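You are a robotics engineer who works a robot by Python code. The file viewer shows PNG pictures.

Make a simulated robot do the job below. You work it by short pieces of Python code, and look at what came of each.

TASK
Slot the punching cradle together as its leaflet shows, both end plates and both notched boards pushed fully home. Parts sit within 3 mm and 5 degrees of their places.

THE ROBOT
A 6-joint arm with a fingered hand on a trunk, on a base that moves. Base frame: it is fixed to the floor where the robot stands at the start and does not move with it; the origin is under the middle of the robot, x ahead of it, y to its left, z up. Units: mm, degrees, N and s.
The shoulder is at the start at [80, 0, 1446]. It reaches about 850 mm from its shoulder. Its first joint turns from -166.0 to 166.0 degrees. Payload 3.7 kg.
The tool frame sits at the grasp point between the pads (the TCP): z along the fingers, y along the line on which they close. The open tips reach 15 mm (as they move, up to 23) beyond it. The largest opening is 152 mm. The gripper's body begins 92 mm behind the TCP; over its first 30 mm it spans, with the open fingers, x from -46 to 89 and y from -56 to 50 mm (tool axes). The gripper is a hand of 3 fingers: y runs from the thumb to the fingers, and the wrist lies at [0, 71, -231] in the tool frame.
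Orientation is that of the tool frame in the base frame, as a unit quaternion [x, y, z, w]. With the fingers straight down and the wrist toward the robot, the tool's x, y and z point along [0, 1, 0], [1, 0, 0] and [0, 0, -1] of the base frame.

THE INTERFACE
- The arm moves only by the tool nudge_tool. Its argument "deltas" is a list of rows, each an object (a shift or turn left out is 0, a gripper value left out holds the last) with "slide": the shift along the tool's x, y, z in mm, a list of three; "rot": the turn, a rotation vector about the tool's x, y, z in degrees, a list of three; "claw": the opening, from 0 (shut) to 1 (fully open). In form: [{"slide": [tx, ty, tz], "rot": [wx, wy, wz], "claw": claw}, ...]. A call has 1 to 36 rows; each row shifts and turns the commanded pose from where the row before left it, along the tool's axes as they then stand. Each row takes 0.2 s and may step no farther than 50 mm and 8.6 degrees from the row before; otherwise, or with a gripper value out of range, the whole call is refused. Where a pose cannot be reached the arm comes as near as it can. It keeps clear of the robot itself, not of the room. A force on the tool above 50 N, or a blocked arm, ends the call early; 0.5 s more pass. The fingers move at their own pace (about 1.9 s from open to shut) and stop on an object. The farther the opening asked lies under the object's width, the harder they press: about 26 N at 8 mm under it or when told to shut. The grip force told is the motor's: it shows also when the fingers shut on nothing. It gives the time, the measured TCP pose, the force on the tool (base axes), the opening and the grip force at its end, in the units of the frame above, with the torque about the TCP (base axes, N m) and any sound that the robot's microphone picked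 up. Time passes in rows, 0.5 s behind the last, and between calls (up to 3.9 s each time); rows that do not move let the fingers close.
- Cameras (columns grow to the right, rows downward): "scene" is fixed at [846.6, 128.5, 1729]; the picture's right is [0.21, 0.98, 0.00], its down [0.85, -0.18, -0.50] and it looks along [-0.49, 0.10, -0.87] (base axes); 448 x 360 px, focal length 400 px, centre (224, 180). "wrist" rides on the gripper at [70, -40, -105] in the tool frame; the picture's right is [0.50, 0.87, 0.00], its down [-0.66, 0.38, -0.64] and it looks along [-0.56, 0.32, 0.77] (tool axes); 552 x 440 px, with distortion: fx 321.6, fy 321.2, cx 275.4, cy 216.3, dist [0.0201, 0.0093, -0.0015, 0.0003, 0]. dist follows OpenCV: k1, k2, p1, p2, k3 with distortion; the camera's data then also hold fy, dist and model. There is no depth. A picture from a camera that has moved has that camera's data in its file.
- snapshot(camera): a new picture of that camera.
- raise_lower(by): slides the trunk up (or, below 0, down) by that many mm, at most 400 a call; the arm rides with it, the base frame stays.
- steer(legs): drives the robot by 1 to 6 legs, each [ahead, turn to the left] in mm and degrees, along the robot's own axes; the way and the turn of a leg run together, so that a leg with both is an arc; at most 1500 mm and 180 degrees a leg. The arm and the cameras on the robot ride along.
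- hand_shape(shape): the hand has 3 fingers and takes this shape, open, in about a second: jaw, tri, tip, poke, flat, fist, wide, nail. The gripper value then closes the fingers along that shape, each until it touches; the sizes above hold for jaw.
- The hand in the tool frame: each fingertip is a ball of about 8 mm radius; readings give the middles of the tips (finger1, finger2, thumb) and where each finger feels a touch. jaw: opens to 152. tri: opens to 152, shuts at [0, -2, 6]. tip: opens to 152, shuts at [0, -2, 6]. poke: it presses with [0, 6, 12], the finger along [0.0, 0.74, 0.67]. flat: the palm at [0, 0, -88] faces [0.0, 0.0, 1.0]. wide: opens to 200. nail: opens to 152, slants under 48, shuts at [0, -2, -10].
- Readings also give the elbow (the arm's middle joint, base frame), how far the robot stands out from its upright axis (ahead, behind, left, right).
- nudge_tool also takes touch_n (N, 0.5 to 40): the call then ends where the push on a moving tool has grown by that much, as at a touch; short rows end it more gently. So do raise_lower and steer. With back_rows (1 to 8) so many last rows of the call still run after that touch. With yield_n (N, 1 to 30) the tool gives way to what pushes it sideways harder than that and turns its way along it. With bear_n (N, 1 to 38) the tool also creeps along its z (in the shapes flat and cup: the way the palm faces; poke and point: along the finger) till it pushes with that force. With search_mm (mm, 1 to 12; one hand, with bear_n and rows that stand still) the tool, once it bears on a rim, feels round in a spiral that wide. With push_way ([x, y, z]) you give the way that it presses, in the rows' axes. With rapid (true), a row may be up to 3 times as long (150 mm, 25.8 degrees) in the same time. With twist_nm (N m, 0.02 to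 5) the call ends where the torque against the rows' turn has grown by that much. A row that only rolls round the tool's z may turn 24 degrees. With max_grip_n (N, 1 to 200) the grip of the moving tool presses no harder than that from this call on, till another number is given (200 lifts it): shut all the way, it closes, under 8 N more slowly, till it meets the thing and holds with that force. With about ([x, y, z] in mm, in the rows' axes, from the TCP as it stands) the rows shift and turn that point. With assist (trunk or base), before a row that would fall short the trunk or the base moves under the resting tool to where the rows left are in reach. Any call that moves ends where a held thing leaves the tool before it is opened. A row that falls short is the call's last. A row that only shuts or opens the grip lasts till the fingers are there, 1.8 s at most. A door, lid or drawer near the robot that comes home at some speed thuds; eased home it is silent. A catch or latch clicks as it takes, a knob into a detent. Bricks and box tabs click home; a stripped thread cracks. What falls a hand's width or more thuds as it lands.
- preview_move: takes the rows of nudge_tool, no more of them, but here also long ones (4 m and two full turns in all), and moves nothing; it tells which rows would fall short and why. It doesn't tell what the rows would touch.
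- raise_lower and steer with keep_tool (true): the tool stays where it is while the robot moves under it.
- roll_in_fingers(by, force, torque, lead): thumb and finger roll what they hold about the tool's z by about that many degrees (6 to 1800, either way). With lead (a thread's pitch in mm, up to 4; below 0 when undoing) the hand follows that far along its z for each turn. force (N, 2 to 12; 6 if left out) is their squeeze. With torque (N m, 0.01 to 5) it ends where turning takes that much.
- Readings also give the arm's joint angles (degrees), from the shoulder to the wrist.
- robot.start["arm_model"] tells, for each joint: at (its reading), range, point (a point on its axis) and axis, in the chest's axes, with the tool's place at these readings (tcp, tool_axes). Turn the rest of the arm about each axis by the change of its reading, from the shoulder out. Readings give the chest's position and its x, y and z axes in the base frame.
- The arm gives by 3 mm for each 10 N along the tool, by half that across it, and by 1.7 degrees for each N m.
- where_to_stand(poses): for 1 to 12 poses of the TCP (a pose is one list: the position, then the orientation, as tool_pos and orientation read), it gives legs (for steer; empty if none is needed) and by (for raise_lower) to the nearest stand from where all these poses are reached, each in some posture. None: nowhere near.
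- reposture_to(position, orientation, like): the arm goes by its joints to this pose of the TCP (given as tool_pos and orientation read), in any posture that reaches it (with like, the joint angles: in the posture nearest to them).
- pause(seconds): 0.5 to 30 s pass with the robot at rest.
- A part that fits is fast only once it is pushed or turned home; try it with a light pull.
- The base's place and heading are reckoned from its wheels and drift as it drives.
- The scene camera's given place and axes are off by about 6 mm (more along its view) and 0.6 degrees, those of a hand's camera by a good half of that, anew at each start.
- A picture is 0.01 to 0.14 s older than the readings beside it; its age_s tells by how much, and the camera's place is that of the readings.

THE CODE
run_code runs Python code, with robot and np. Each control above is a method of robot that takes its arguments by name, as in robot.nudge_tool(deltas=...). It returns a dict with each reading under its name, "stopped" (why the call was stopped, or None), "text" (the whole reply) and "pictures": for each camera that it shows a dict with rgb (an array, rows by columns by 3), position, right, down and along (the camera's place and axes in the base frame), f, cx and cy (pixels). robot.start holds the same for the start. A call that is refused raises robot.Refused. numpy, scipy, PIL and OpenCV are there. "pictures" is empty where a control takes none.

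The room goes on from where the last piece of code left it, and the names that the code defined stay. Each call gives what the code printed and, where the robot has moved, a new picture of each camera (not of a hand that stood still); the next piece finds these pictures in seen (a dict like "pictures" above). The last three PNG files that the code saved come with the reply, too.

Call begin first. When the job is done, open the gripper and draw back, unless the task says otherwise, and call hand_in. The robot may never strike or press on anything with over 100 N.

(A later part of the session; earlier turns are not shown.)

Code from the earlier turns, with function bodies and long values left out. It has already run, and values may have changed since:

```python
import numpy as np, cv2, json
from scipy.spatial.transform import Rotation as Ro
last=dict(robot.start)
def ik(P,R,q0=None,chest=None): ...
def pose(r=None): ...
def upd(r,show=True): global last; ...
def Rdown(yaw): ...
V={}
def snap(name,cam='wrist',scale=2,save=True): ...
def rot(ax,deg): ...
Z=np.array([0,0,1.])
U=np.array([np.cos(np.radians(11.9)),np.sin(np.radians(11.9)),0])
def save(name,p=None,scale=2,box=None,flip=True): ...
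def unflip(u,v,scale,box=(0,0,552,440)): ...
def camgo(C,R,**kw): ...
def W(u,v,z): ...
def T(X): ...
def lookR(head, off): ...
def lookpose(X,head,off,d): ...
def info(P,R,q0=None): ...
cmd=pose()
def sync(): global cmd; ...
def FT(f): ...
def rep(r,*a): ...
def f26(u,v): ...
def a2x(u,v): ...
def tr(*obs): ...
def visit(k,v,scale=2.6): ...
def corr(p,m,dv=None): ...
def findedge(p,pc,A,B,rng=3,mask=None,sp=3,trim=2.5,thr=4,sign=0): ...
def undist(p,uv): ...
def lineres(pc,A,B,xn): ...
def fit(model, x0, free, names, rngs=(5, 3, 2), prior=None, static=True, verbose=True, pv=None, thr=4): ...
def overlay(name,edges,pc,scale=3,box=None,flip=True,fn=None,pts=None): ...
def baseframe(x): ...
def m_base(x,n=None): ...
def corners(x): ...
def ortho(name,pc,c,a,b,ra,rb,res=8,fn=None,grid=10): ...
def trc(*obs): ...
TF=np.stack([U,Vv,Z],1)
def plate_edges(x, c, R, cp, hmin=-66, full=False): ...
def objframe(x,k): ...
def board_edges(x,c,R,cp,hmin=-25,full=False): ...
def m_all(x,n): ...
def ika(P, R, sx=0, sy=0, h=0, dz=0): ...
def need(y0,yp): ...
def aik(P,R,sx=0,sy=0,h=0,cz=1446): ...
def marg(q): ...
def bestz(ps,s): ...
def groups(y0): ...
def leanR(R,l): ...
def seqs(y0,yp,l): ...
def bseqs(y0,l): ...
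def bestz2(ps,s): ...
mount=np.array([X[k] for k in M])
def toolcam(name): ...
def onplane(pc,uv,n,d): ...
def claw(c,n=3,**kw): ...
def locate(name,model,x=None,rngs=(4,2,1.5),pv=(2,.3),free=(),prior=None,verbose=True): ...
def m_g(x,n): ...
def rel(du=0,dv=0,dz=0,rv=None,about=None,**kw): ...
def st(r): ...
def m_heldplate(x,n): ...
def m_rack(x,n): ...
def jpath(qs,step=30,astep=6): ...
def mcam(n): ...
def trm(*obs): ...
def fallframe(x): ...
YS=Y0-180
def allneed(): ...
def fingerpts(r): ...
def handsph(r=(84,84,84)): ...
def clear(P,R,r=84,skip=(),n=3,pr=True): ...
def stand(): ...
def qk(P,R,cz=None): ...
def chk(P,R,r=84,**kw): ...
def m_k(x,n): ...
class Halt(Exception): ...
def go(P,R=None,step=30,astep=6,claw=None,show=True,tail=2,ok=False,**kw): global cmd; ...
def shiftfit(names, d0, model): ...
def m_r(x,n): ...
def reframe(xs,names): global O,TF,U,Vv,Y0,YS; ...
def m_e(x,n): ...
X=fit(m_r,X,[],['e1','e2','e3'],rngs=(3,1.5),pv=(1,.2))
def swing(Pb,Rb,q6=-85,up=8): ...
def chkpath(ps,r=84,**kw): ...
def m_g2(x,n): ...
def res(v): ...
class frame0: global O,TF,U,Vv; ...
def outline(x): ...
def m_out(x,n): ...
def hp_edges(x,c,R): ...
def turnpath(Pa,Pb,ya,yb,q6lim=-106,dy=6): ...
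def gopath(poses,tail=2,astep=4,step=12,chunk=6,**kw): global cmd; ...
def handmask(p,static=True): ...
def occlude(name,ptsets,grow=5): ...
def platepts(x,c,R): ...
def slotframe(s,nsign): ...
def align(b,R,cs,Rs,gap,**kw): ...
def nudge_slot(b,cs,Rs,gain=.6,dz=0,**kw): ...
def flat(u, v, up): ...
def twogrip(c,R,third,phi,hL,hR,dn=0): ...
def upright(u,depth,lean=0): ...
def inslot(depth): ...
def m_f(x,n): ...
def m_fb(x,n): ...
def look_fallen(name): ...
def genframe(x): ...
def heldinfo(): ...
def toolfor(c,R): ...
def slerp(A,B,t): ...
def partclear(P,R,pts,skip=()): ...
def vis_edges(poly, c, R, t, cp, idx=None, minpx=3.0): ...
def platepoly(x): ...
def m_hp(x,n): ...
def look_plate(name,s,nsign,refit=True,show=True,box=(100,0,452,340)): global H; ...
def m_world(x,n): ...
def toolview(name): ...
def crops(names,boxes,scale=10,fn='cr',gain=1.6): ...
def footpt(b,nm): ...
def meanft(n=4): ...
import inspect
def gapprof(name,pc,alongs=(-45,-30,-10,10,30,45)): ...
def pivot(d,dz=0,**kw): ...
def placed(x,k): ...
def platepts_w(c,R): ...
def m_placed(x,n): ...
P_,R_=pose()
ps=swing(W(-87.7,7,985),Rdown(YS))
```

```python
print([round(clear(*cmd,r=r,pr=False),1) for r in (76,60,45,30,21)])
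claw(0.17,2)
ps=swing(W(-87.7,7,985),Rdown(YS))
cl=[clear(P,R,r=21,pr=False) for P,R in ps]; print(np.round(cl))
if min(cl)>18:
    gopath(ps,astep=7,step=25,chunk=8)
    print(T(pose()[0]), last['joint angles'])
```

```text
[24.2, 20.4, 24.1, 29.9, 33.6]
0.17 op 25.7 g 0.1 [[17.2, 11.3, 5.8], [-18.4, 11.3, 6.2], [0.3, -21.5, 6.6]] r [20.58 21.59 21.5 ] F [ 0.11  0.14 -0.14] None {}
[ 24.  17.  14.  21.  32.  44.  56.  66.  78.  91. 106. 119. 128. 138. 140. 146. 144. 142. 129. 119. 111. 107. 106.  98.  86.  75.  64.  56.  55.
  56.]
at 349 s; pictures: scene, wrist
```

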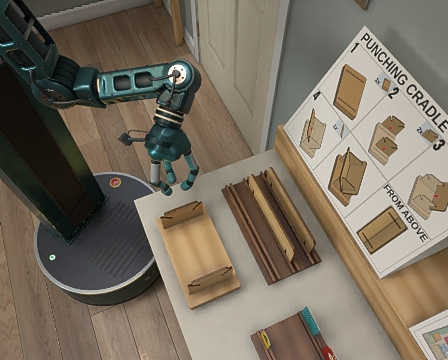

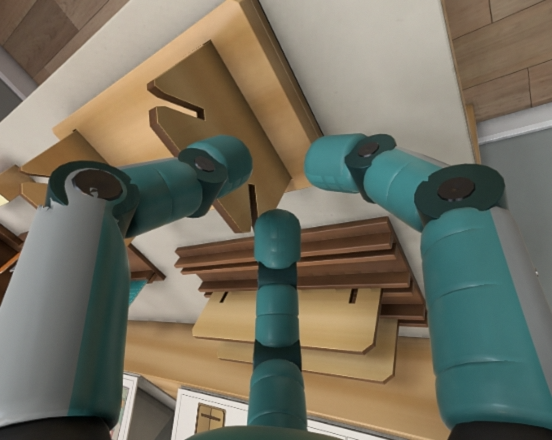

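```python
r=robot.raise_lower(by=28); upd(r); sync()
print(T(pose()[0]), last['chest position'])
ps=swing(W(-87.7,7,985),Rdown(YS))
cl=[clear(P,R,r=21,pr=False) for P,R in ps]; print(np.round(cl))
if min(cl)>22:
    gopath(ps,astep=7,step=25,chunk=8)
    print(T(pose()[0]), last['joint angles'])
```

```text
pos [365.7, 121.0, 960.6] q [-0.361, 0.916, -0.068, 0.161] F [0.1, 0.1, 0.4] T [0.01, -0.01, 0.01] open 25.7 grip 0.0 J [-28.3, 6.9, 0.0, 96.0, -57.9, -115.4, -71.2] stopped None {}
[-141.26   14.69  960.6 ] [112.9, -217.0, 1469.2]
[ 44.  39.  39.  45.  56.  66.  78.  87.  98. 110. 124. 137. 146. 148. 152. 150. 144. 132. 122. 115. 111. 103.  93.  81.  67.  58.  55.  56.]
[ -41.  141. 1018.] J [-17.  12.   0.  99. -24. -98. -16.] op 25.7 g 0.1 e 2.4 None
[  37.  125. 1073.] J [ -6.  15.   0. 101.   6. -86.  40.] op 25.7 g 0.1 e 1.9 None
[-26.  24. 998.] J [  5.  12.   0. 104.  26. -92.  96.] op 25.7 g 0.1 e 1.2 None
[-89.   5. 984.] J [ 11.  10.   0. 105.  36. -94. 124.] op 25.7 g 0.2 e 2.5 None
[-89.39   5.47 984.  ] [10.7, 9.7, 0.0, 104.8, 36.0, -94.2, 123.8]
at 363 s; pictures: scene, wrist
```

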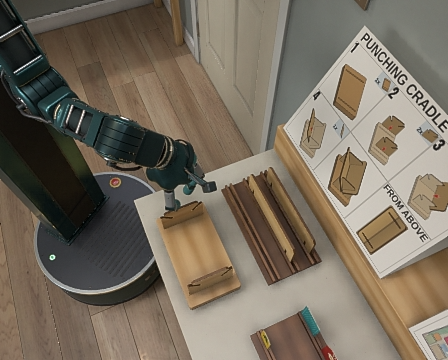

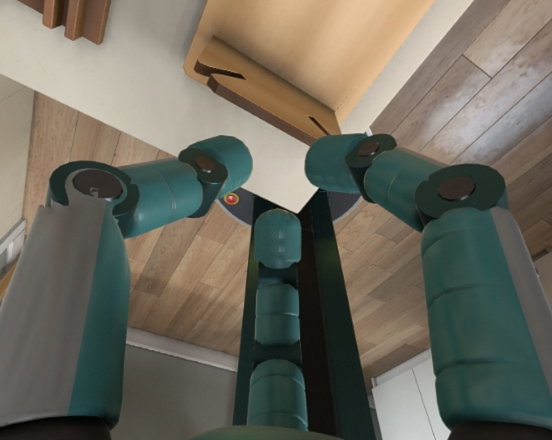

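```python
snap('o1')
claw(0.0,3,max_grip_n=6)
go(W(-88.2,2.5,940),Rdown(YS),step=12)
snap('o2')
x_,pc_,Pt_,Rt_=locate('o2',lambda x,n:m_placed(x,n)[:10]+m_base(x,n),rngs=(5,3,2))
overlay('o2',m_placed(x_,'o2')[:10]+m_base(x_,'o2'),pc_,scale=2.5,box=(100,0,500,300))
```

```text
0.0 op 0.0 g 5.9 [[6.6, 3.9, 6.0], [-6.4, 3.7, 7.1], [0.1, -6.9, 6.8]] r [7.67 7.39 6.9 ] F [-0.06 -0.08  0.15] None {}
uvz [-88.81   1.84 940.1 ] F [ 0.18  0.33 -0.36] T [ 0.    0.   -0.03] op 0.0 g 6.3 err [ 0.61  0.66 -0.1 ] [-0.1   0.13 -0.45]  
{}
mad {'o2': 0.21}
true tool [-88.45   1.84 940.64] read [-88.81   1.84 940.1 ] rot diff [-0.2   0.36  0.04]
Traceback (most recent call last):
  File "code110", line 6, in <module>
    overlay('o2',m_placed(x_,'o2')[:10]+m_base(x_,'o2'),pc_,scale=2.5,box=(100,0,500,300))
    ~~~~~~~^^^^^^^^^^^^^^^^^^^^^^^^^^^^^^^^^^^^^^^^^^^^^^^^^^^^^^^^^^^^^^^^^^^^^^^^^^^^^^^
  File "code18", line 87, in overlay
    if box: im=im[box[1]*scale:box[3]*scale,box[0]*scale:box[2]*scale]
               ~~^^^^^^^^^^^^^^^^^^^^^^^^^^^^^^^^^^^^^^^^^^^^^^^^^^^^^
TypeError: slice indices must be integers or None or have an __index__ method
at 367 s; pictures: scene, wrist, o1.png, o2.png
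```

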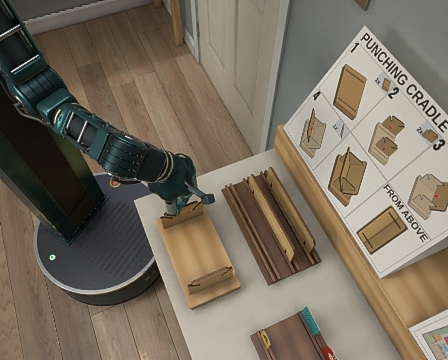

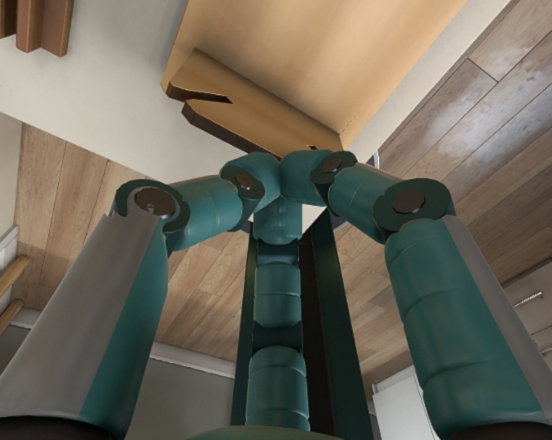

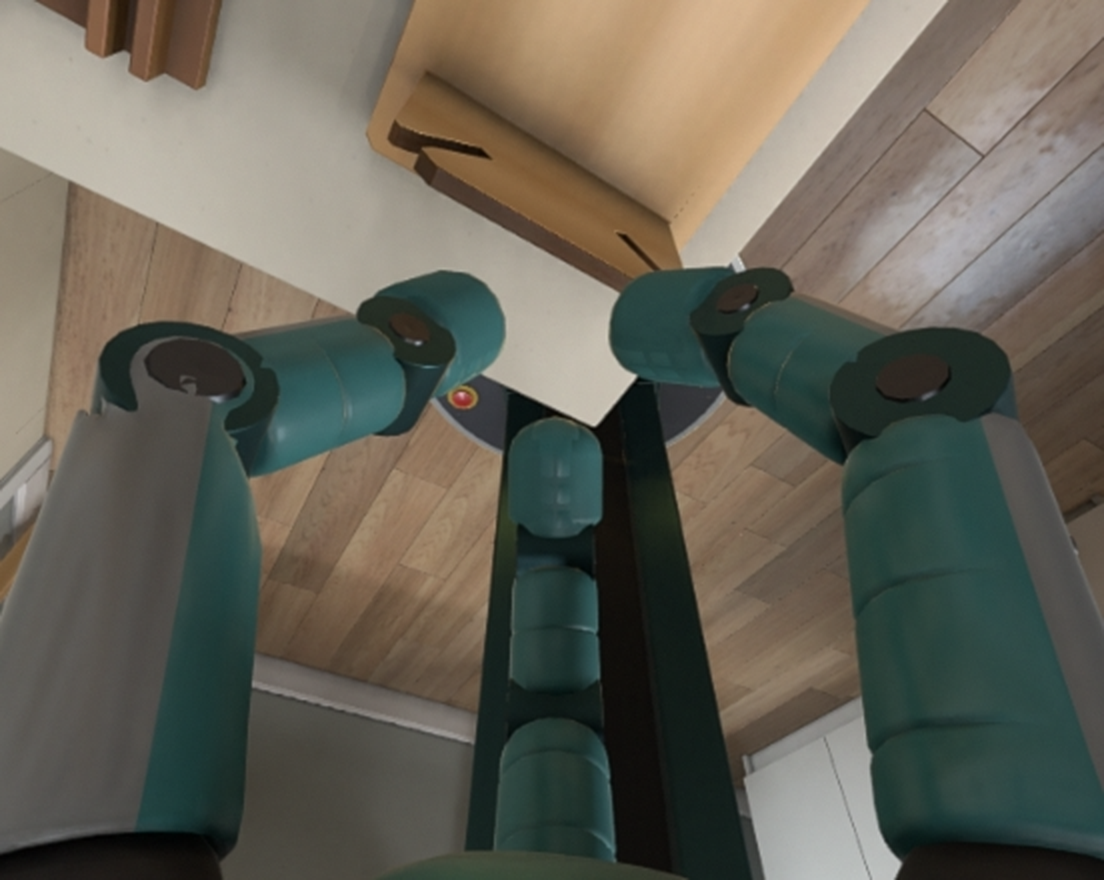

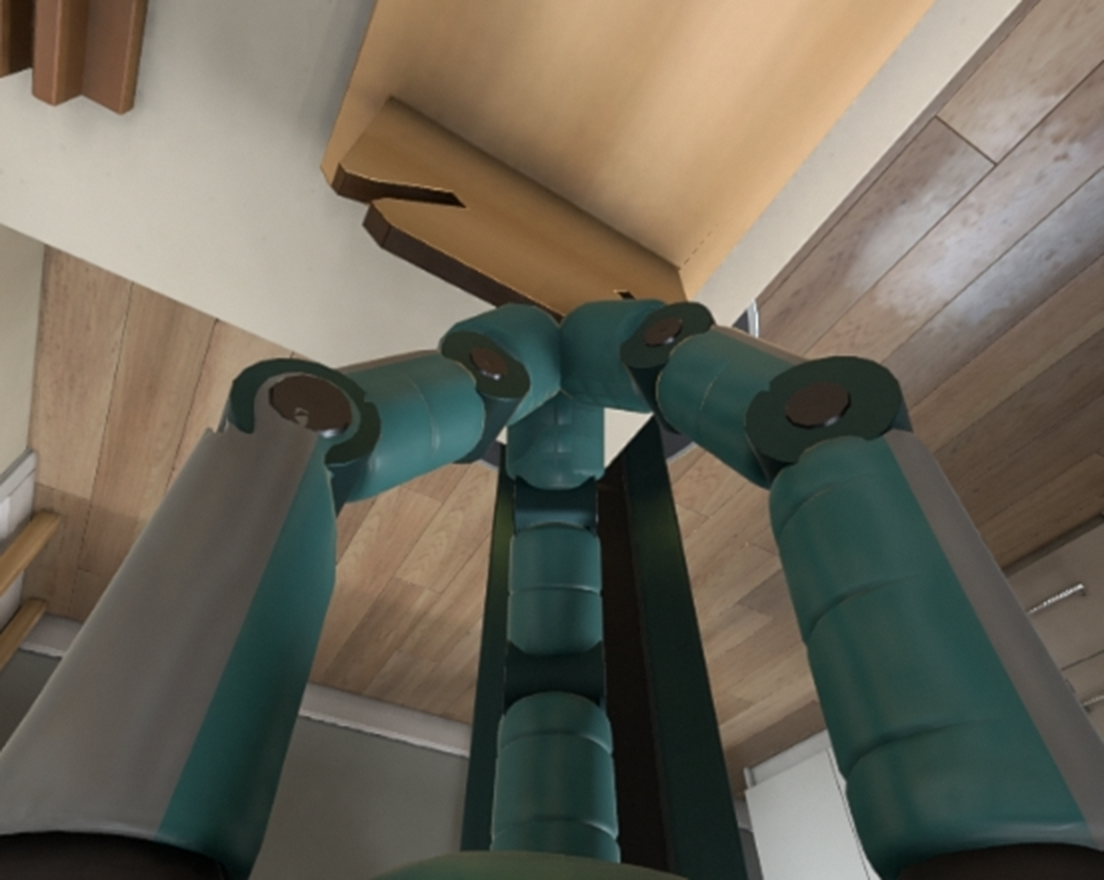

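```python
F0,T0=np.zeros(3),np.zeros(3)
f=meanft(2); print(f)
rel(dz=-18,step=2,touch_n=3,ok=True)
for i in range(5):
    f=meanft(1); print(T(pose()[0]),T(cmd[0]),f,last['touch'])
    if f[0][2]>10: break
    rel(dz=-1.0,step=1,show=False,ok=True)
```

```text
(array([-0.15, -0.09, -0.15]), array([-0.  , -0.03,  0.01]))
uvz [-89.06   2.1  930.8 ] F [-0.7  -0.35  1.5 ] T [-0.02 -0.01 -0.01] op 0.0 g 5.9 err [ 0.86  0.4  -8.8 ] [-0.1   0.13 -0.45] STOP stopped in row 7: the force on the tool changed by as much as was asked; the commanded pose now lies on the row's line, as far along as the tool got {'stopped in row 7': "the force on the tool changed by as much as was asked; the commanded pose now lies on the row's line, as far along as the tool got"}
[-89.25   2.15 930.8 ] [-89.06   2.1  930.8 ] (array([ 0.36, -0.13,  0.35]), array([0.  , 0.02, 0.01])) [None, [-54.8, 27.9, 5.9], [-3.4, -61.4, 1.5]]
[-89.15   2.13 930.6 ] [-89.06   2.1  929.8 ] (array([-0.36, -0.31,  2.71]), array([-0.04, -0.01,  0.01])) [None, [-54.8, 27.9, 5.9], [-3.4, -61.4, 1.5]]
[-89.18   2.03 930.5 ] [-89.06   2.1  928.8 ] (array([-0.89, -0.18,  4.68]), array([-0.03,  0.04,  0.01])) [None, [-54.8, 27.9, 5.9], [-3.4, -61.4, 1.5]]
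[-89.18   2.03 930.4 ] [-89.06   2.1  927.8 ] (array([-0.11, -0.1 ,  6.85]), array([-0.02,  0.  ,  0.01])) [None, [-54.8, 27.9, 5.9], [-3.4, -61.4, 1.5]]
[-88.     2.67 930.1 ] [-89.06   2.1  926.8 ] (array([ 0.05, -0.67,  9.23]), array([-0.06,  0.06,  0.02])) [None, [-54.8, 27.9, 5.9], [-3.4, -61.4, 1.5]]
at 374 s; pictures: scene, wrist
```

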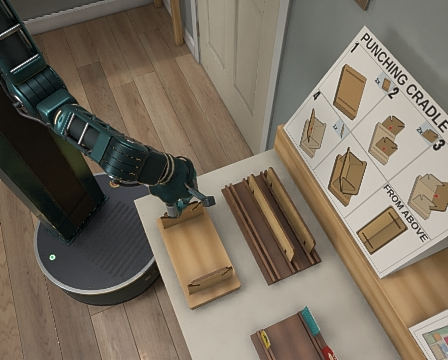

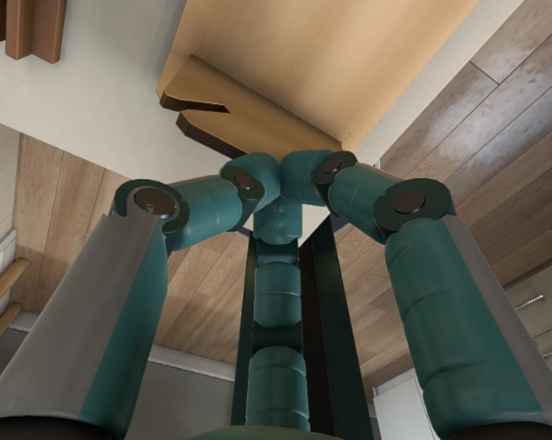

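```python
print(meanft(1), T(pose()[0]))
rel(dz=12,step=3)
rel(dz=45,step=15)
claw(0.9,1)
snap('o3',save=False)
for nm,(u,v,z) in {'o4':(-20,10,990),'o5':(60,10,990),'o6':(150,0,990)}.items():
    chk(W(u,v,z),Rdown(YS),r=78)
```

```text
(array([-0.64, -0.97,  8.75]), array([-0.05,  0.02, -0.02])) [-88.58   2.81 930.  ]
uvz [-88.84   2.57 937.1 ] F [-0.41  0.38 -0.09] T [0.02 0.01 0.01] op 0.0 g 5.8 err [-0.21 -0.46  0.7 ] [ 0.11 -0.01  0.  ]  
uvz [-88.22   1.29 982.4 ] F [-0.05 -0.19  0.13] T [-0.02 -0.03  0.01] op 0.0 g 6.0 err [-0.83  0.81  0.4 ] [ 0.11 -0.01  0.  ]  
0.9 op 137.4 g 0.1 [[66.3, 37.7, 6.9], [-65.8, 38.3, 6.8], [0.2, -76.5, 5.7]] r [76.27 76.13 76.5 ] F [-0.1  -0.07 -0.02] None {}
q [ 14.  20.   0.  90.  37. -93. 119.] m 22 clear [(61.5, 'pn', 'f2'), (68.1, 'pf', 'f1'), (128.4, 'd1', 'th')]
q [ 18.  34.   0.  67.  38. -87. 111.] m 21 clear [(70.0, 'pf', 'th'), (95.6, 'pn', 'f2'), (128.4, 'd1', 'th')]
q None m -99 clear [(61.5, 'pf', 'f2'), (95.7, 'tray', 'th'), (133.0, 'base', 'f2')]
at 378 s; pictures: scene, wrist
```

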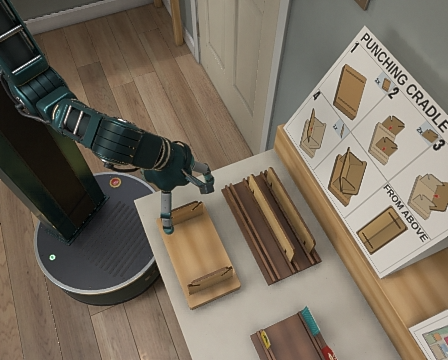

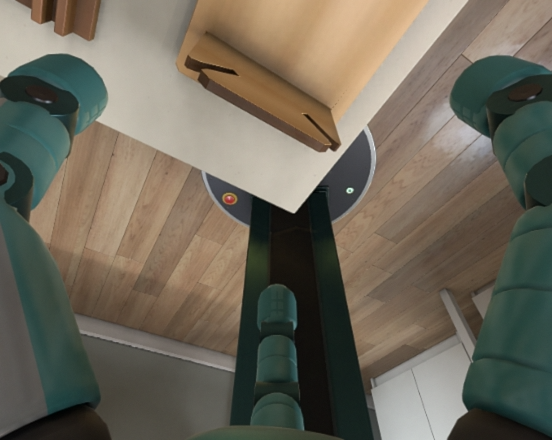

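```python
go(W(-20,10,1075),Rdown(YS),step=25)
r=robot.raise_lower(by=-90); upd(r); sync()
print(last['chest position'])
for nm,(u,v,z) in {'o4':(-20,10,975),'o5':(60,30,975),'o6':(150,10,975)}.items():
    chk(W(u,v,z),Rdown(YS),r=78)
    if marg(qk(W(u,v,z),Rdown(YS)))>3:
        go(W(u,v,z),Rdown(YS),step=25); snap(nm)
```

```text
uvz [ -20.28    9.13 1073.1 ] F [ 0.1  -0.14  0.08] T [ 0.02  0.04 -0.03] op 137.4 g 0.0 err [0.28 0.87 1.9 ] [-0.21  0.14  0.14]  
pos [485.6, 143.4, 984.9] q [0.994, 0.113, 0.001, -0.001] F [-0.2, 0.6, -0.4] T [0.02, -0.01, 0.03] open 137.4 grip 0.1 J [14.3, 25.3, 0.0, 101.4, 38.6, -105.6, 129.1] stopped None {}
[112.2, -217.1, 1380.4]
q [  14.   25.    0.  100.   38. -104.  128.] m 11 clear [(46.5, 'pn', 'f2'), (54.7, 'pf', 'f1'), (118.0, 'base', 'f1')]
uvz [-20.51  11.65 972.  ] F [-0.15  0.2  -0.41] T [ 0.01 -0.02 -0.01] op 137.4 g 0.0 err [ 0.51 -1.65  3.  ] [ 0.15 -0.71  0.01]  
q [ 15.  38.   0.  76.  37. -96. 120.] m 19 clear [(61.2, 'pf', 'f1'), (86.1, 'pn', 'f2'), (103.4, 'd1', 'th')]
uvz [ 59.01  29.28 973.9 ] F [ 0.01  0.3  -0.12] T [-0.02 -0.01  0.01] op 137.4 g 0.1 err [0.99 0.72 1.1 ] [ 0.15 -0.71  0.01]  
q [ 20.  58.   0.  35.  39. -82. 104.] m 5 clear [(46.5, 'pf', 'f2'), (84.1, 'tray', 'th'), (118.0, 'base', 'f2')]
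uvz [148.44   9.   975.4 ] F [ 0.27 -0.03 -0.21] T [ 0.03  0.   -0.01] op 137.4 g 0.1 err [ 1.56  1.   -0.4 ] [ 0.05 -0.58  0.01]
at 385 s; pictures: scene, wrist, o4.png, o5.png, o6.png
```

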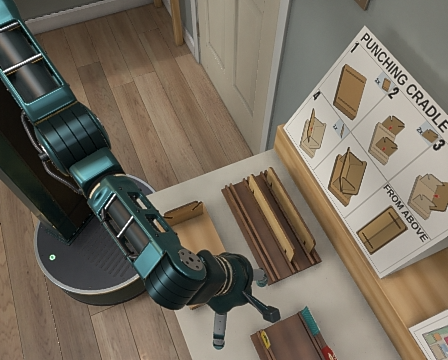

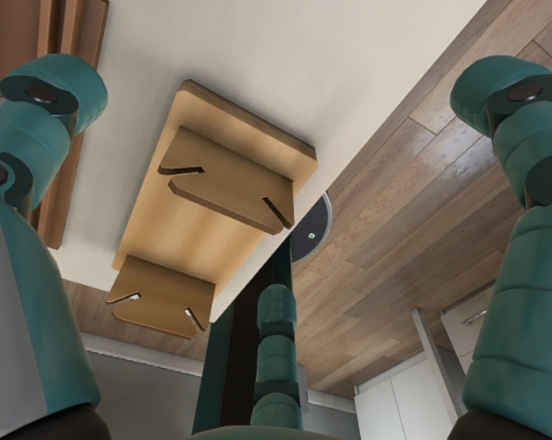

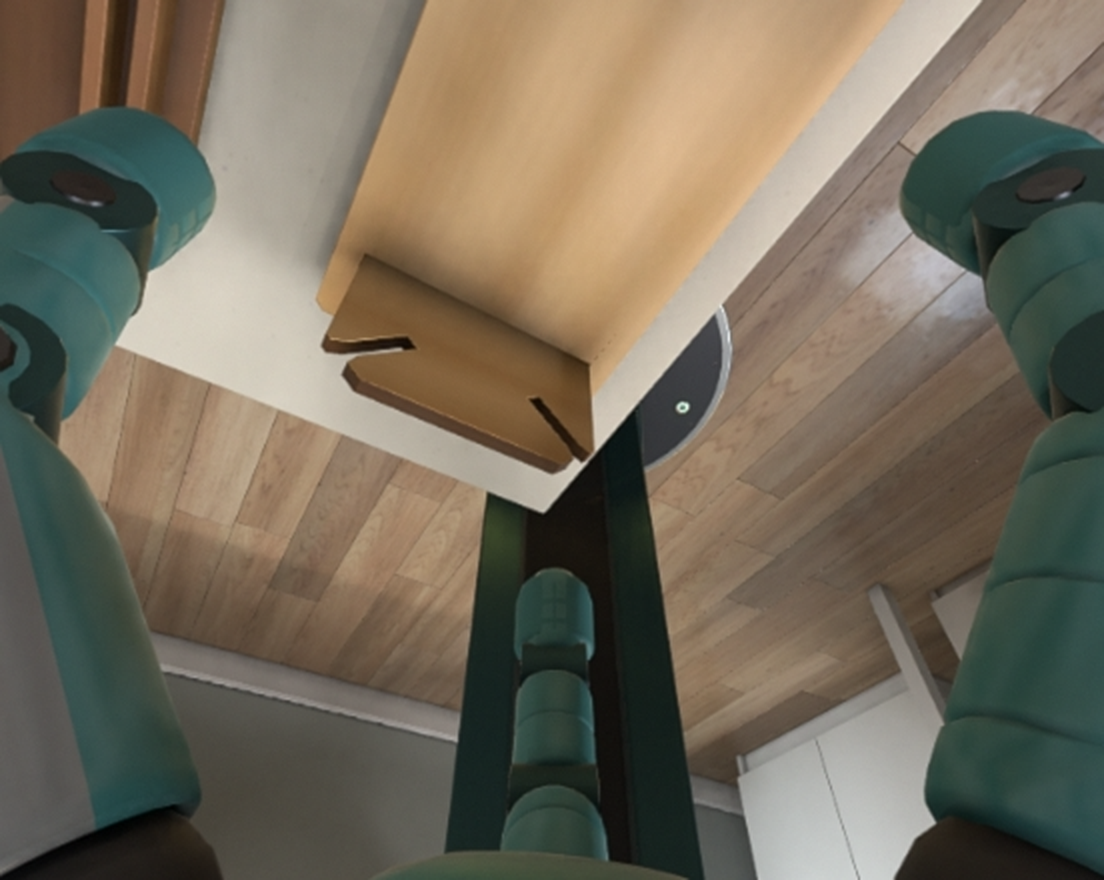

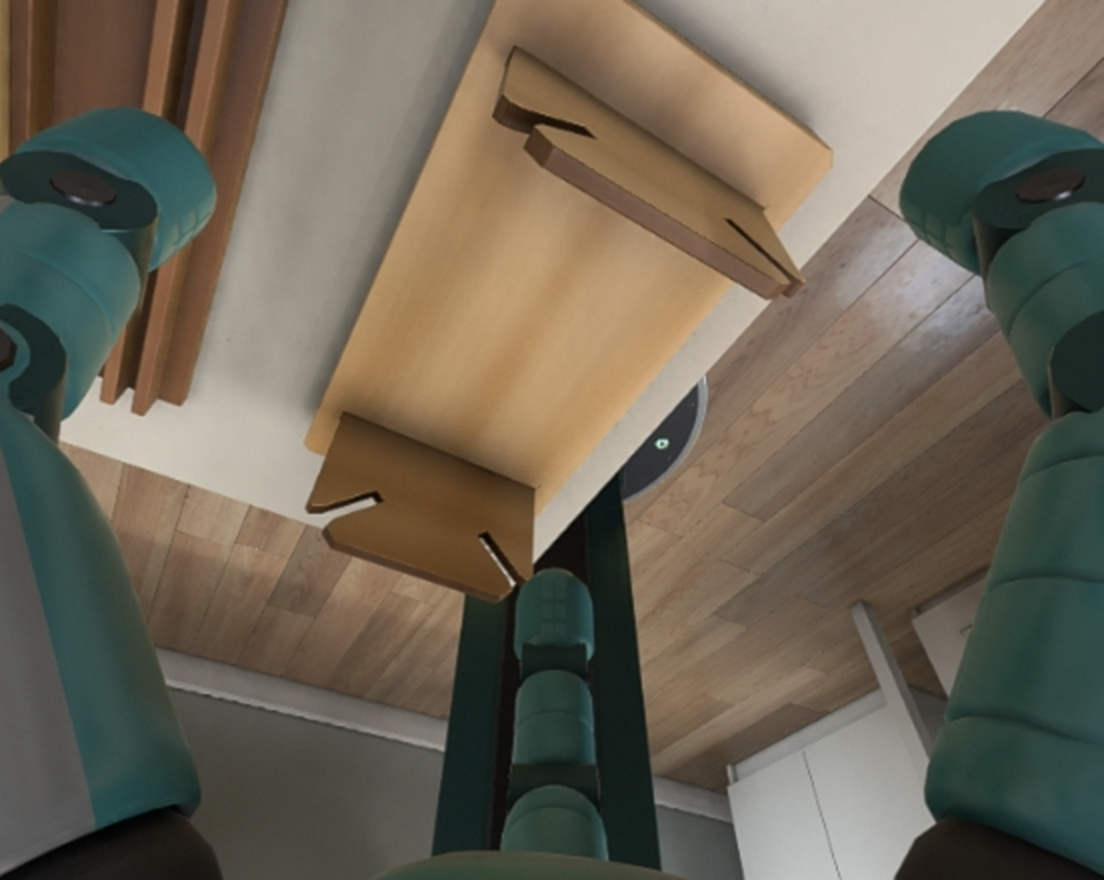

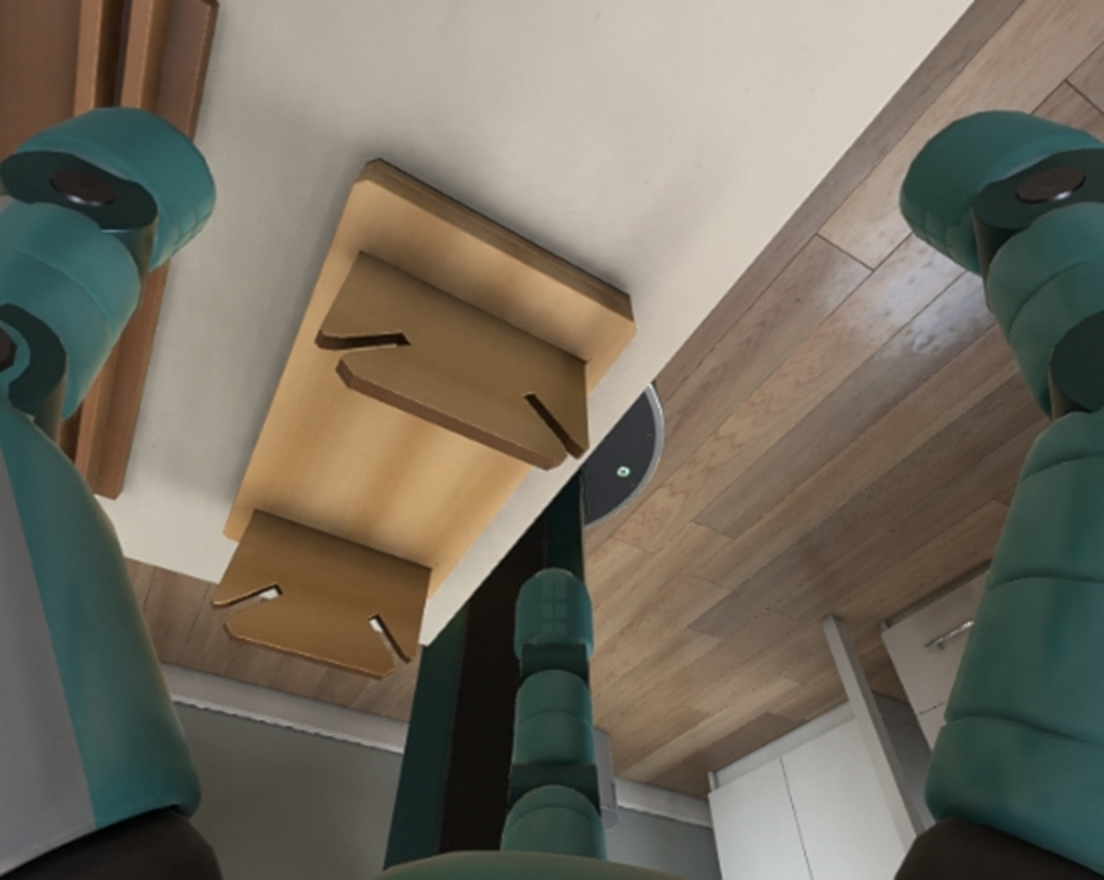

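```python
from matplotlib.path import Path as _P
```

```text
Traceback (most recent call last):
  File "code114", line 1, in <module>
    from matplotlib.path import Path as _P
ModuleNotFoundError: No module named 'matplotlib'
at 385 s; pictures: none, as the robot has not moved
```

```python
def plate_poly(x):
    o=[np.array(p) for p in outline(x)]
    return np.array(o+[np.array([-p[0],p[1]]) for p in o[::-1]],np.float32)
def hidden(p,cp,c,R,poly,t,mg):
    a=R.T@(cp-c); b=R.T@(p-c)
    for y in (-t/2,0,t/2):
        if abs(b[1]-a[1])<1e-6: continue
        s=(y-a[1])/(b[1]-a[1])
        if 0<s<1:
            q=a+s*(b-a)
            if cv2.pointPolygonTest(poly,(float(q[0]),float(q[2])),True)>-mg: return True
    return False
def visint(edges,owners,cp,occs,mg=1.5,minlen=4):
    out=[]
    for j,(e,ow) in enumerate(zip(edges,owners)):
        L=np.linalg.norm(e[1]-e[0]); n=max(2,int(L/1.5)); ts=(np.arange(n)+.5)/n
        v=np.array([not any(hidden(e[0]+(e[1]-e[0])*t,cp,*o,mg) for k,o in occs.items() if k!=ow) for t in ts])
        i=0
        while i<n:
            if v[i]:
                k=i
                while k<n and v[k]: k+=1
                if (k-i)/n*L>=min(minlen,L*0.9): out.append((j,i/n,k/n))
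                i=k
            else: i+=1
    return out
def applyint(edges,iv):
    return [(edges[j][0]+(edges[j][1]-edges[j][0])*a,edges[j][0]+(edges[j][1]-edges[j][0])*b)+tuple(edges[j][2:]) for j,a,b in iv]
VIS={}; EXTRA={}
def all_edges(x,n):
    cp=mcam(n)['position']; E=[];Ow=[]
    for k in ('qn','qf'):
        c,R=placed(x,k); e=plate_edges(x,c,R,cp,hmin=-66); E+=e; Ow+=[k]*len(e)
    e=[q for q in m_base(x,n) if q[2]!='slot']; E+=e; Ow+=['base']*len(e)
    return E,Ow
def all_occs(x,n):
    o={k:placed(x,k)+(plate_poly(x),x['pt']) for k in ('qn','qf')}
    o.update(EXTRA.get(n,{}))
    return o
def m_asm(x,n):
    E,Ow=all_edges(x,n)
    if n not in VIS: VIS[n]=visint(E,Ow,mcam(n)['position'],all_occs(x,n))
    return applyint(E,VIS[n])
print([q[2] for q in m_base(X,'o5')])
QF=[k+s for k in ('qn','qf') for s in ('n','a','h','lean','tilt')]
names=['o3','o4','o5','o6','n11']
x1=fit(m_asm,X,QF,names,rngs=(5,3,2,1.5),pv=(2,0.3),static=True,prior={k+s:(0,0.4) for k in ('qn','qf') for s in ('n','a')})
print(type(x1))
```

```text
['slot', 'slot', 'slotend', 'slotend', 'slot', 'slot', 'slotend', 'slotend', 'rim', 'rim']
code18:68: RuntimeWarning: invalid value encountered in divide
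  if prior: r.append(np.array([(y[k]-xp[k])/s*.3 for k,s in prior.items() if k in free]))
Traceback (most recent call last):
  File "code115", line 47, in <module>
    x1=fit(m_asm,X,QF,names,rngs=(5,3,2,1.5),pv=(2,0.3),static=True,prior={k+s:(0,0.4) for k in ('qn','qf') for s in ('n','a')})
  File "code18", line 71, in fit
    s=least_squares(res,[x[k] for k in free],loss='soft_l1',f_scale=.3,max_nfev=25)
  File "code18", line 70, in res
    return np.concatenate(r)
           ~~~~~~~~~~~~~~^^^
ValueError: all the input arrays must have same number of dimensions, but the array at index 0 has 1 dimension(s) and the array at index 83 has 2 dimension(s)
at 385 s; pictures: none, as the robot has not moved
```

```python
for q in m_world(X,'o5')[8:]: print(T(q[0]),T(q[1]),q[2:])
for k in ('qn','qf'):
    for s in ('n','a','lean','tilt','yaw'): X[k+s]=0.0
x1=fit(m_asm,X,QF,names,rngs=(5,3,2,1.5),pv=(2,0.3),static=True,prior={k+s:0.4 for k in ('qn','qf') for s in ('n','a')})
print(type(x1))
```

```text
[-117.82  -48.34  842.52] [-117.37   62.66  842.52] ('rim',)
[-111.85  -54.36  842.52] [105.13 -55.24 842.52] ('rim',)
[-117.82  -48.34  842.52] [-117.37   62.66  842.52] ('near',)
[-111.85  -54.36  842.52] [105.13 -55.24 842.52] ('near2',)
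{'qnn': '0.03±0.18', 'qna': '0.18±0.06', 'qnh': '70.21±0.14', 'qnlean': '-0.31±0.14', 'qntilt': '-0.07±0.12', 'qfn': '0.16±0.23', 'qfa': '0.65±0.10', 'qfh': '70.89±0.20', 'qflean': '0.66±0.17', 'qftilt': '-0.12±0.15'}
mad {'o3': 0.14, 'o4': 0.06, 'o5': 0.18, 'o6': 0.12, 'n11': 0.11}
<class 'dict'>
at 385 s; pictures: none, as the robot has not moved
```

```python
def base_rims(x):
    c,R=baseframe(x); L=x['L']/2; B=x['B']/2
    P=lambda a,b:c+R[:,0]*a+R[:,1]*b
    return [(P(-L+8,B),P(L-8,B),'rim'),(P(-L+8,-B),P(L-8,-B),'rim'),(P(L,-B+8),P(L,B-8),'rim'),(P(-L,-B+8),P(-L,B-8),'rim')]
def all_edges(x,n):
    cp=mcam(n)['position']; E=[];Ow=[]
    for k in ('qn','qf'):
        c,R=placed(x,k); e=plate_edges(x,c,R,cp,hmin=-66); E+=e; Ow+=[k]*len(e)
    e=base_rims(x); E+=e; Ow+=['base']*len(e)
    return E,Ow
VIS={}
x1=fit(m_asm,x1,QF,names,rngs=(2,1.5,1.2),pv=(2,0.3),static=True,prior={k+s:0.4 for k in ('qn','qf') for s in ('n','a')})
print({n:np.round([x1[n+'_%d'%i] for i in range(6)],2) for n in names})
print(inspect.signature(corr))
def camof(x,n):
    pc=mcam(n)
    if n+'_0' in x: pc=corr(pc,[x[n+'_%d'%i] for i in range(6)])
    return pc
overlay('o6',m_asm(x1,'o6'),camof(x1,'o6'),scale=4,box=(80,60,350,360),flip=False)
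overlay('o5',m_asm(x1,'o5'),camof(x1,'o5'),scale=4,box=(130,0,430,320),flip=False)
```

```text
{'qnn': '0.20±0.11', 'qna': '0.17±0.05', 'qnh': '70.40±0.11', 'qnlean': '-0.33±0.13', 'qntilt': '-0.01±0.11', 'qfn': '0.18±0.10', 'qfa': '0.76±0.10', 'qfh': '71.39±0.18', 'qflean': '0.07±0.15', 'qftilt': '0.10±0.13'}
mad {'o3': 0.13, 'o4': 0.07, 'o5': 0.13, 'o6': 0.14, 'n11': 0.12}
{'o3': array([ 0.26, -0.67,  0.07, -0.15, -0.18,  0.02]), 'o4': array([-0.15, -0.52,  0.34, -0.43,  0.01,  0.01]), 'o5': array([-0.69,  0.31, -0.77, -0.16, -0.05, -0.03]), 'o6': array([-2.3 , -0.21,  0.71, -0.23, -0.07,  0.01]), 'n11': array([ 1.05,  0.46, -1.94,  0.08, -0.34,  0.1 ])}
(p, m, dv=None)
at 385 s; pictures: o6o.png, o5o.png
```

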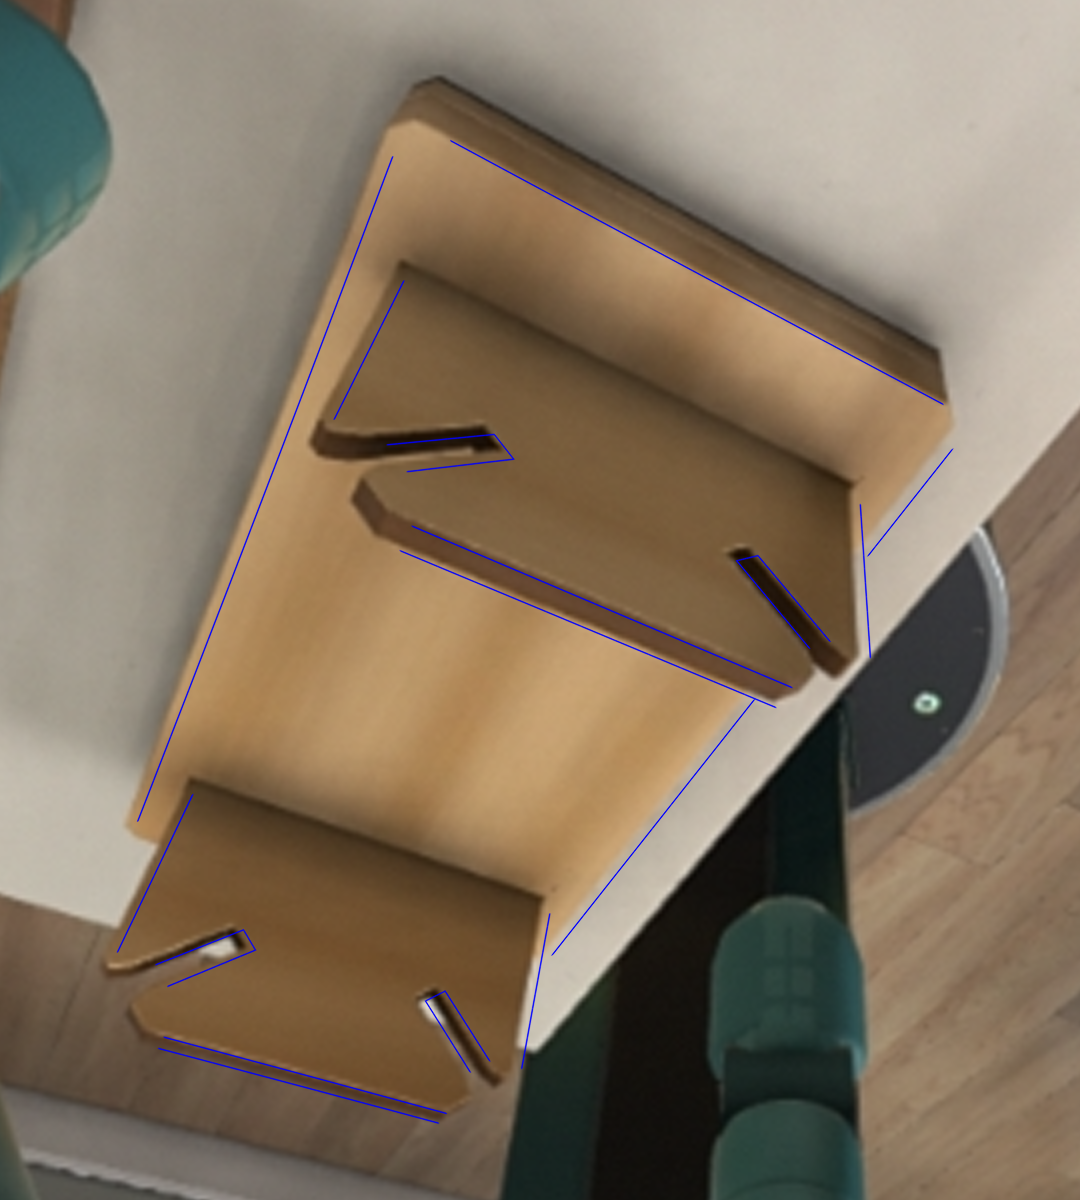

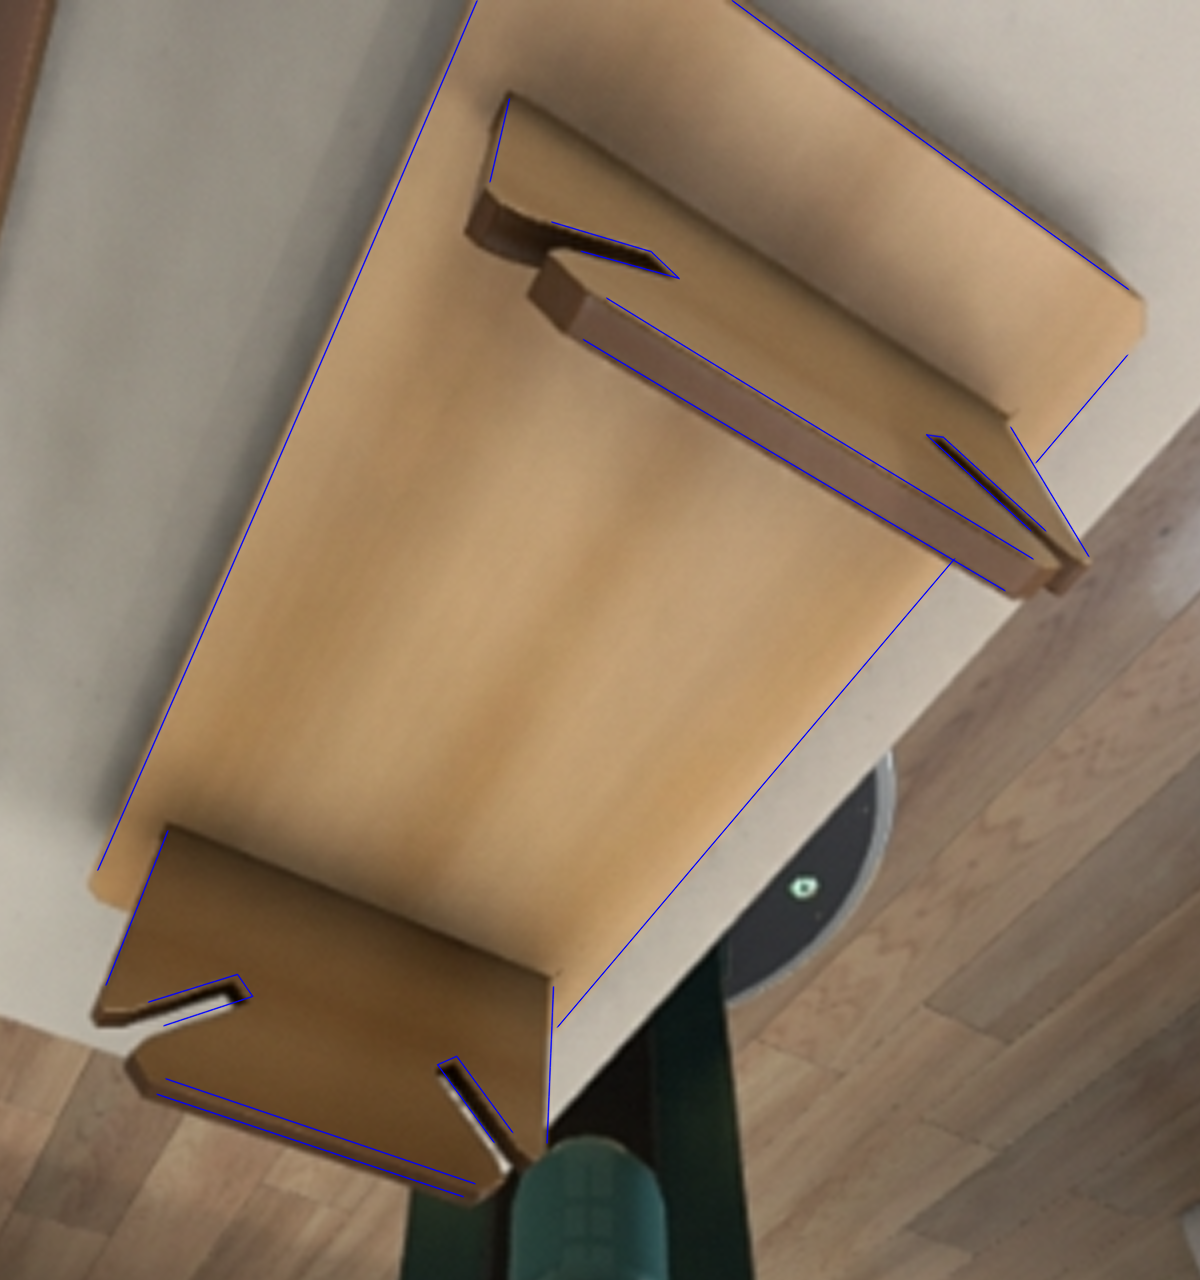

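```python
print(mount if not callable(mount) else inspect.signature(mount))
def camof(x,n):
    m=mount(x) if callable(mount) else mount
    return corr(V[n],m,np.array([x[n+'_%d'%i] for i in range(6)]) if n+'_0' in x else None)
overlay('o6',m_asm(x1,'o6'),camof(x1,'o6'),scale=4,box=(80,60,350,360),flip=False)
overlay('o5',m_asm(x1,'o5'),camof(x1,'o5'),scale=4,box=(130,0,430,320),flip=False)
```

```text
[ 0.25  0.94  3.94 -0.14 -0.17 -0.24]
at 385 s; pictures: o6o.png, o5o.png
```

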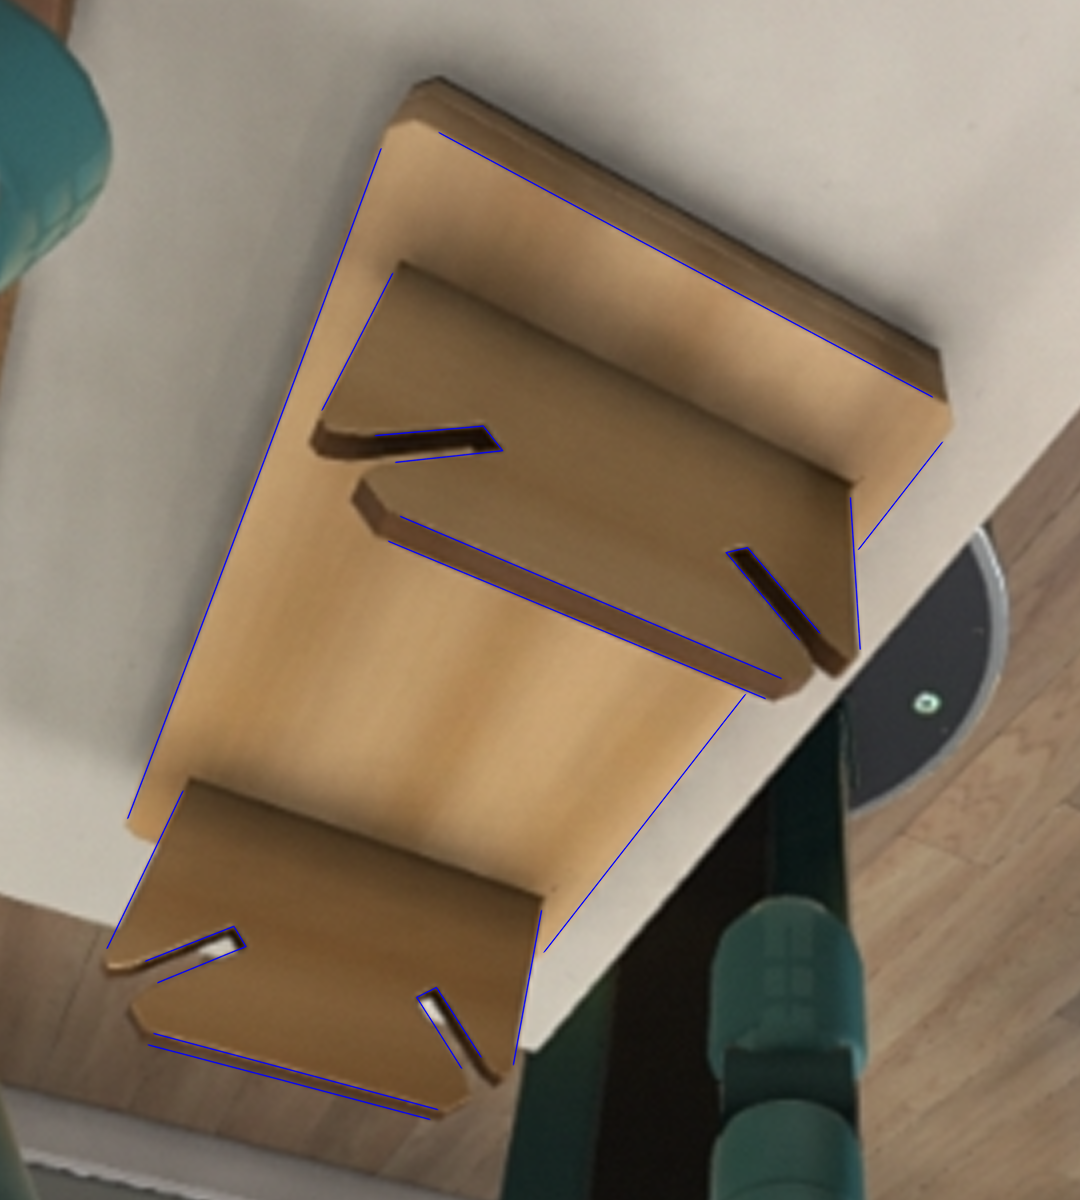

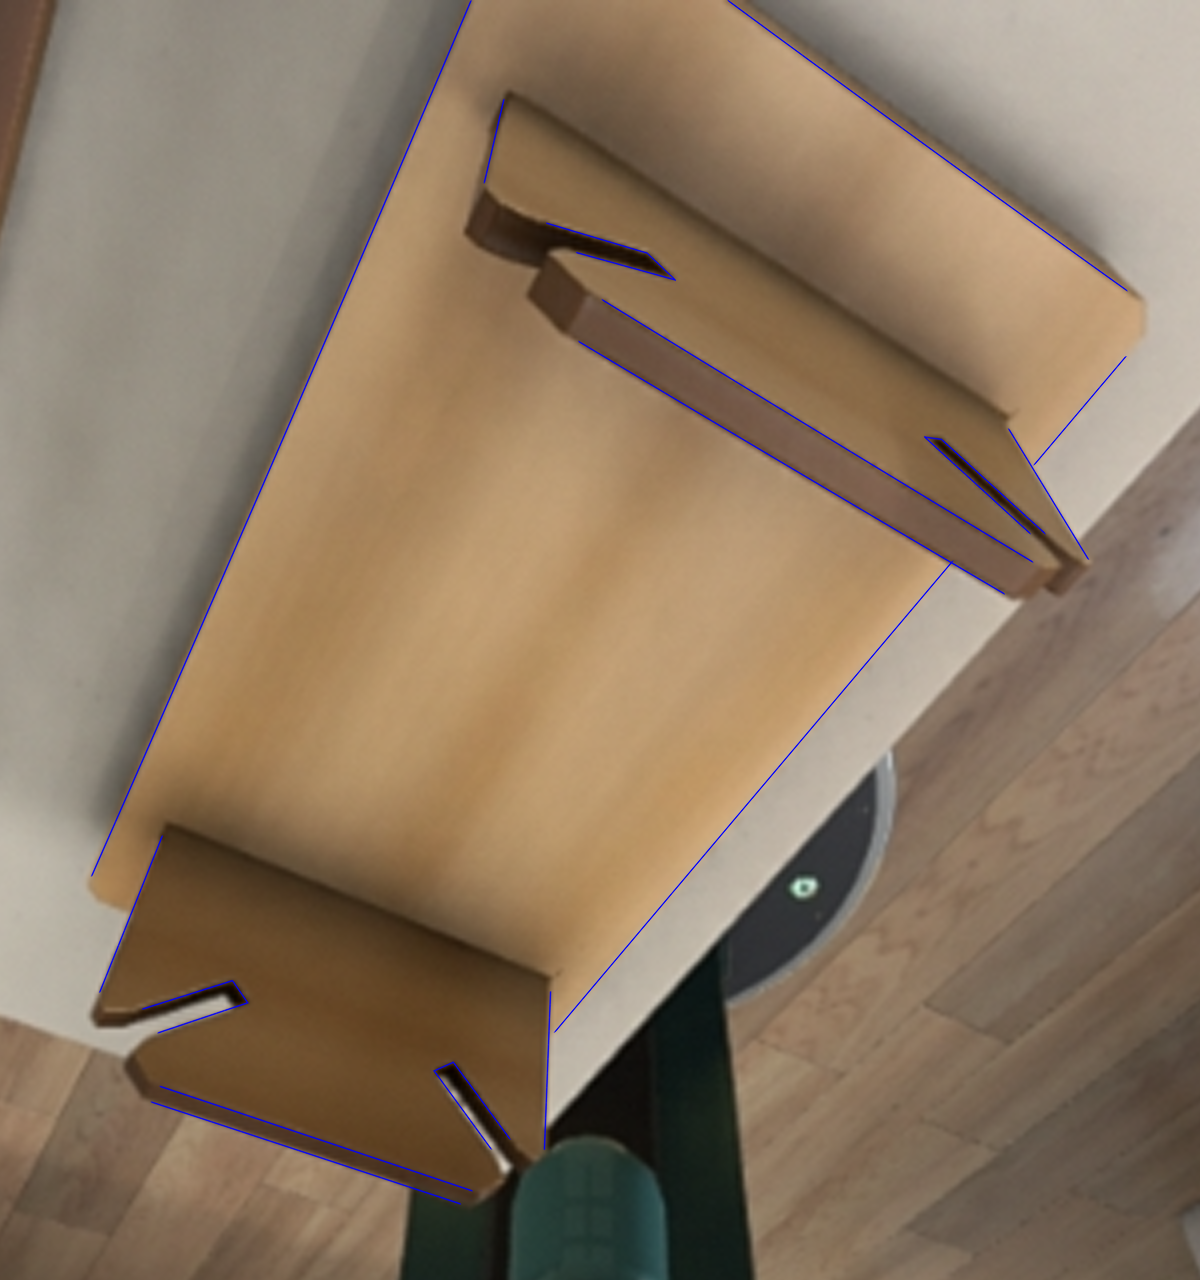

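```python
def all_edges(x,n):
    cp=mcam(n)['position']; E=[];Ow=[]
    for k in ('qn','qf'):
        c,R=placed(x,k); e=plate_edges(x,c,R,cp,hmin=-66)
        sn=np.sign((cp-c)@R[:,1])
        def onbase(a):
            p=c+R[:,0]*a+R[:,1]*sn*(x['pt']/2+0.3); return p+R[:,2]*(x['bz']-p[2])/R[2,2]
        e=e+[(onbase(-46),onbase(46),'foot')]
        E+=e; Ow+=[k]*len(e)
    e=base_rims(x); E+=e; Ow+=['base']*len(e)
    return E,Ow
VIS={}
x2=fit(m_asm,x1,QF+['bu','bv','ba','bz','L','B'],names,rngs=(2,1.5,1.2),pv=(2,0.3),static=True,prior={**{k+s:0.3 for k in ('qn','qf') for s in ('n','a')},'L':0.5,'B':0.5})
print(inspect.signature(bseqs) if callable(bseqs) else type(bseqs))
print(leanR(Rdown(YS),10), Rdown(YS))
```

```text
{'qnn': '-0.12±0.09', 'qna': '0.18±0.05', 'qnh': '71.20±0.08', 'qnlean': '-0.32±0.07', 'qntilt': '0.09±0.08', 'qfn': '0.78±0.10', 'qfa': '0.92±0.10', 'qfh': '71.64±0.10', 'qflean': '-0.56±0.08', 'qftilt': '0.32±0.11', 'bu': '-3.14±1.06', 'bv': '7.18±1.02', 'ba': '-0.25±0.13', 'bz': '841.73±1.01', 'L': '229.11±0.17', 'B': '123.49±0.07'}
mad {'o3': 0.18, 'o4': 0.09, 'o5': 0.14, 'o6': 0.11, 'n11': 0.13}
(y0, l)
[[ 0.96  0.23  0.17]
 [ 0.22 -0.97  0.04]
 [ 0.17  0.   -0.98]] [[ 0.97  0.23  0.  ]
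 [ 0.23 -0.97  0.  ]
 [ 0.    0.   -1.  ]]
at 385 s; pictures: none, as the robot has not moved
```

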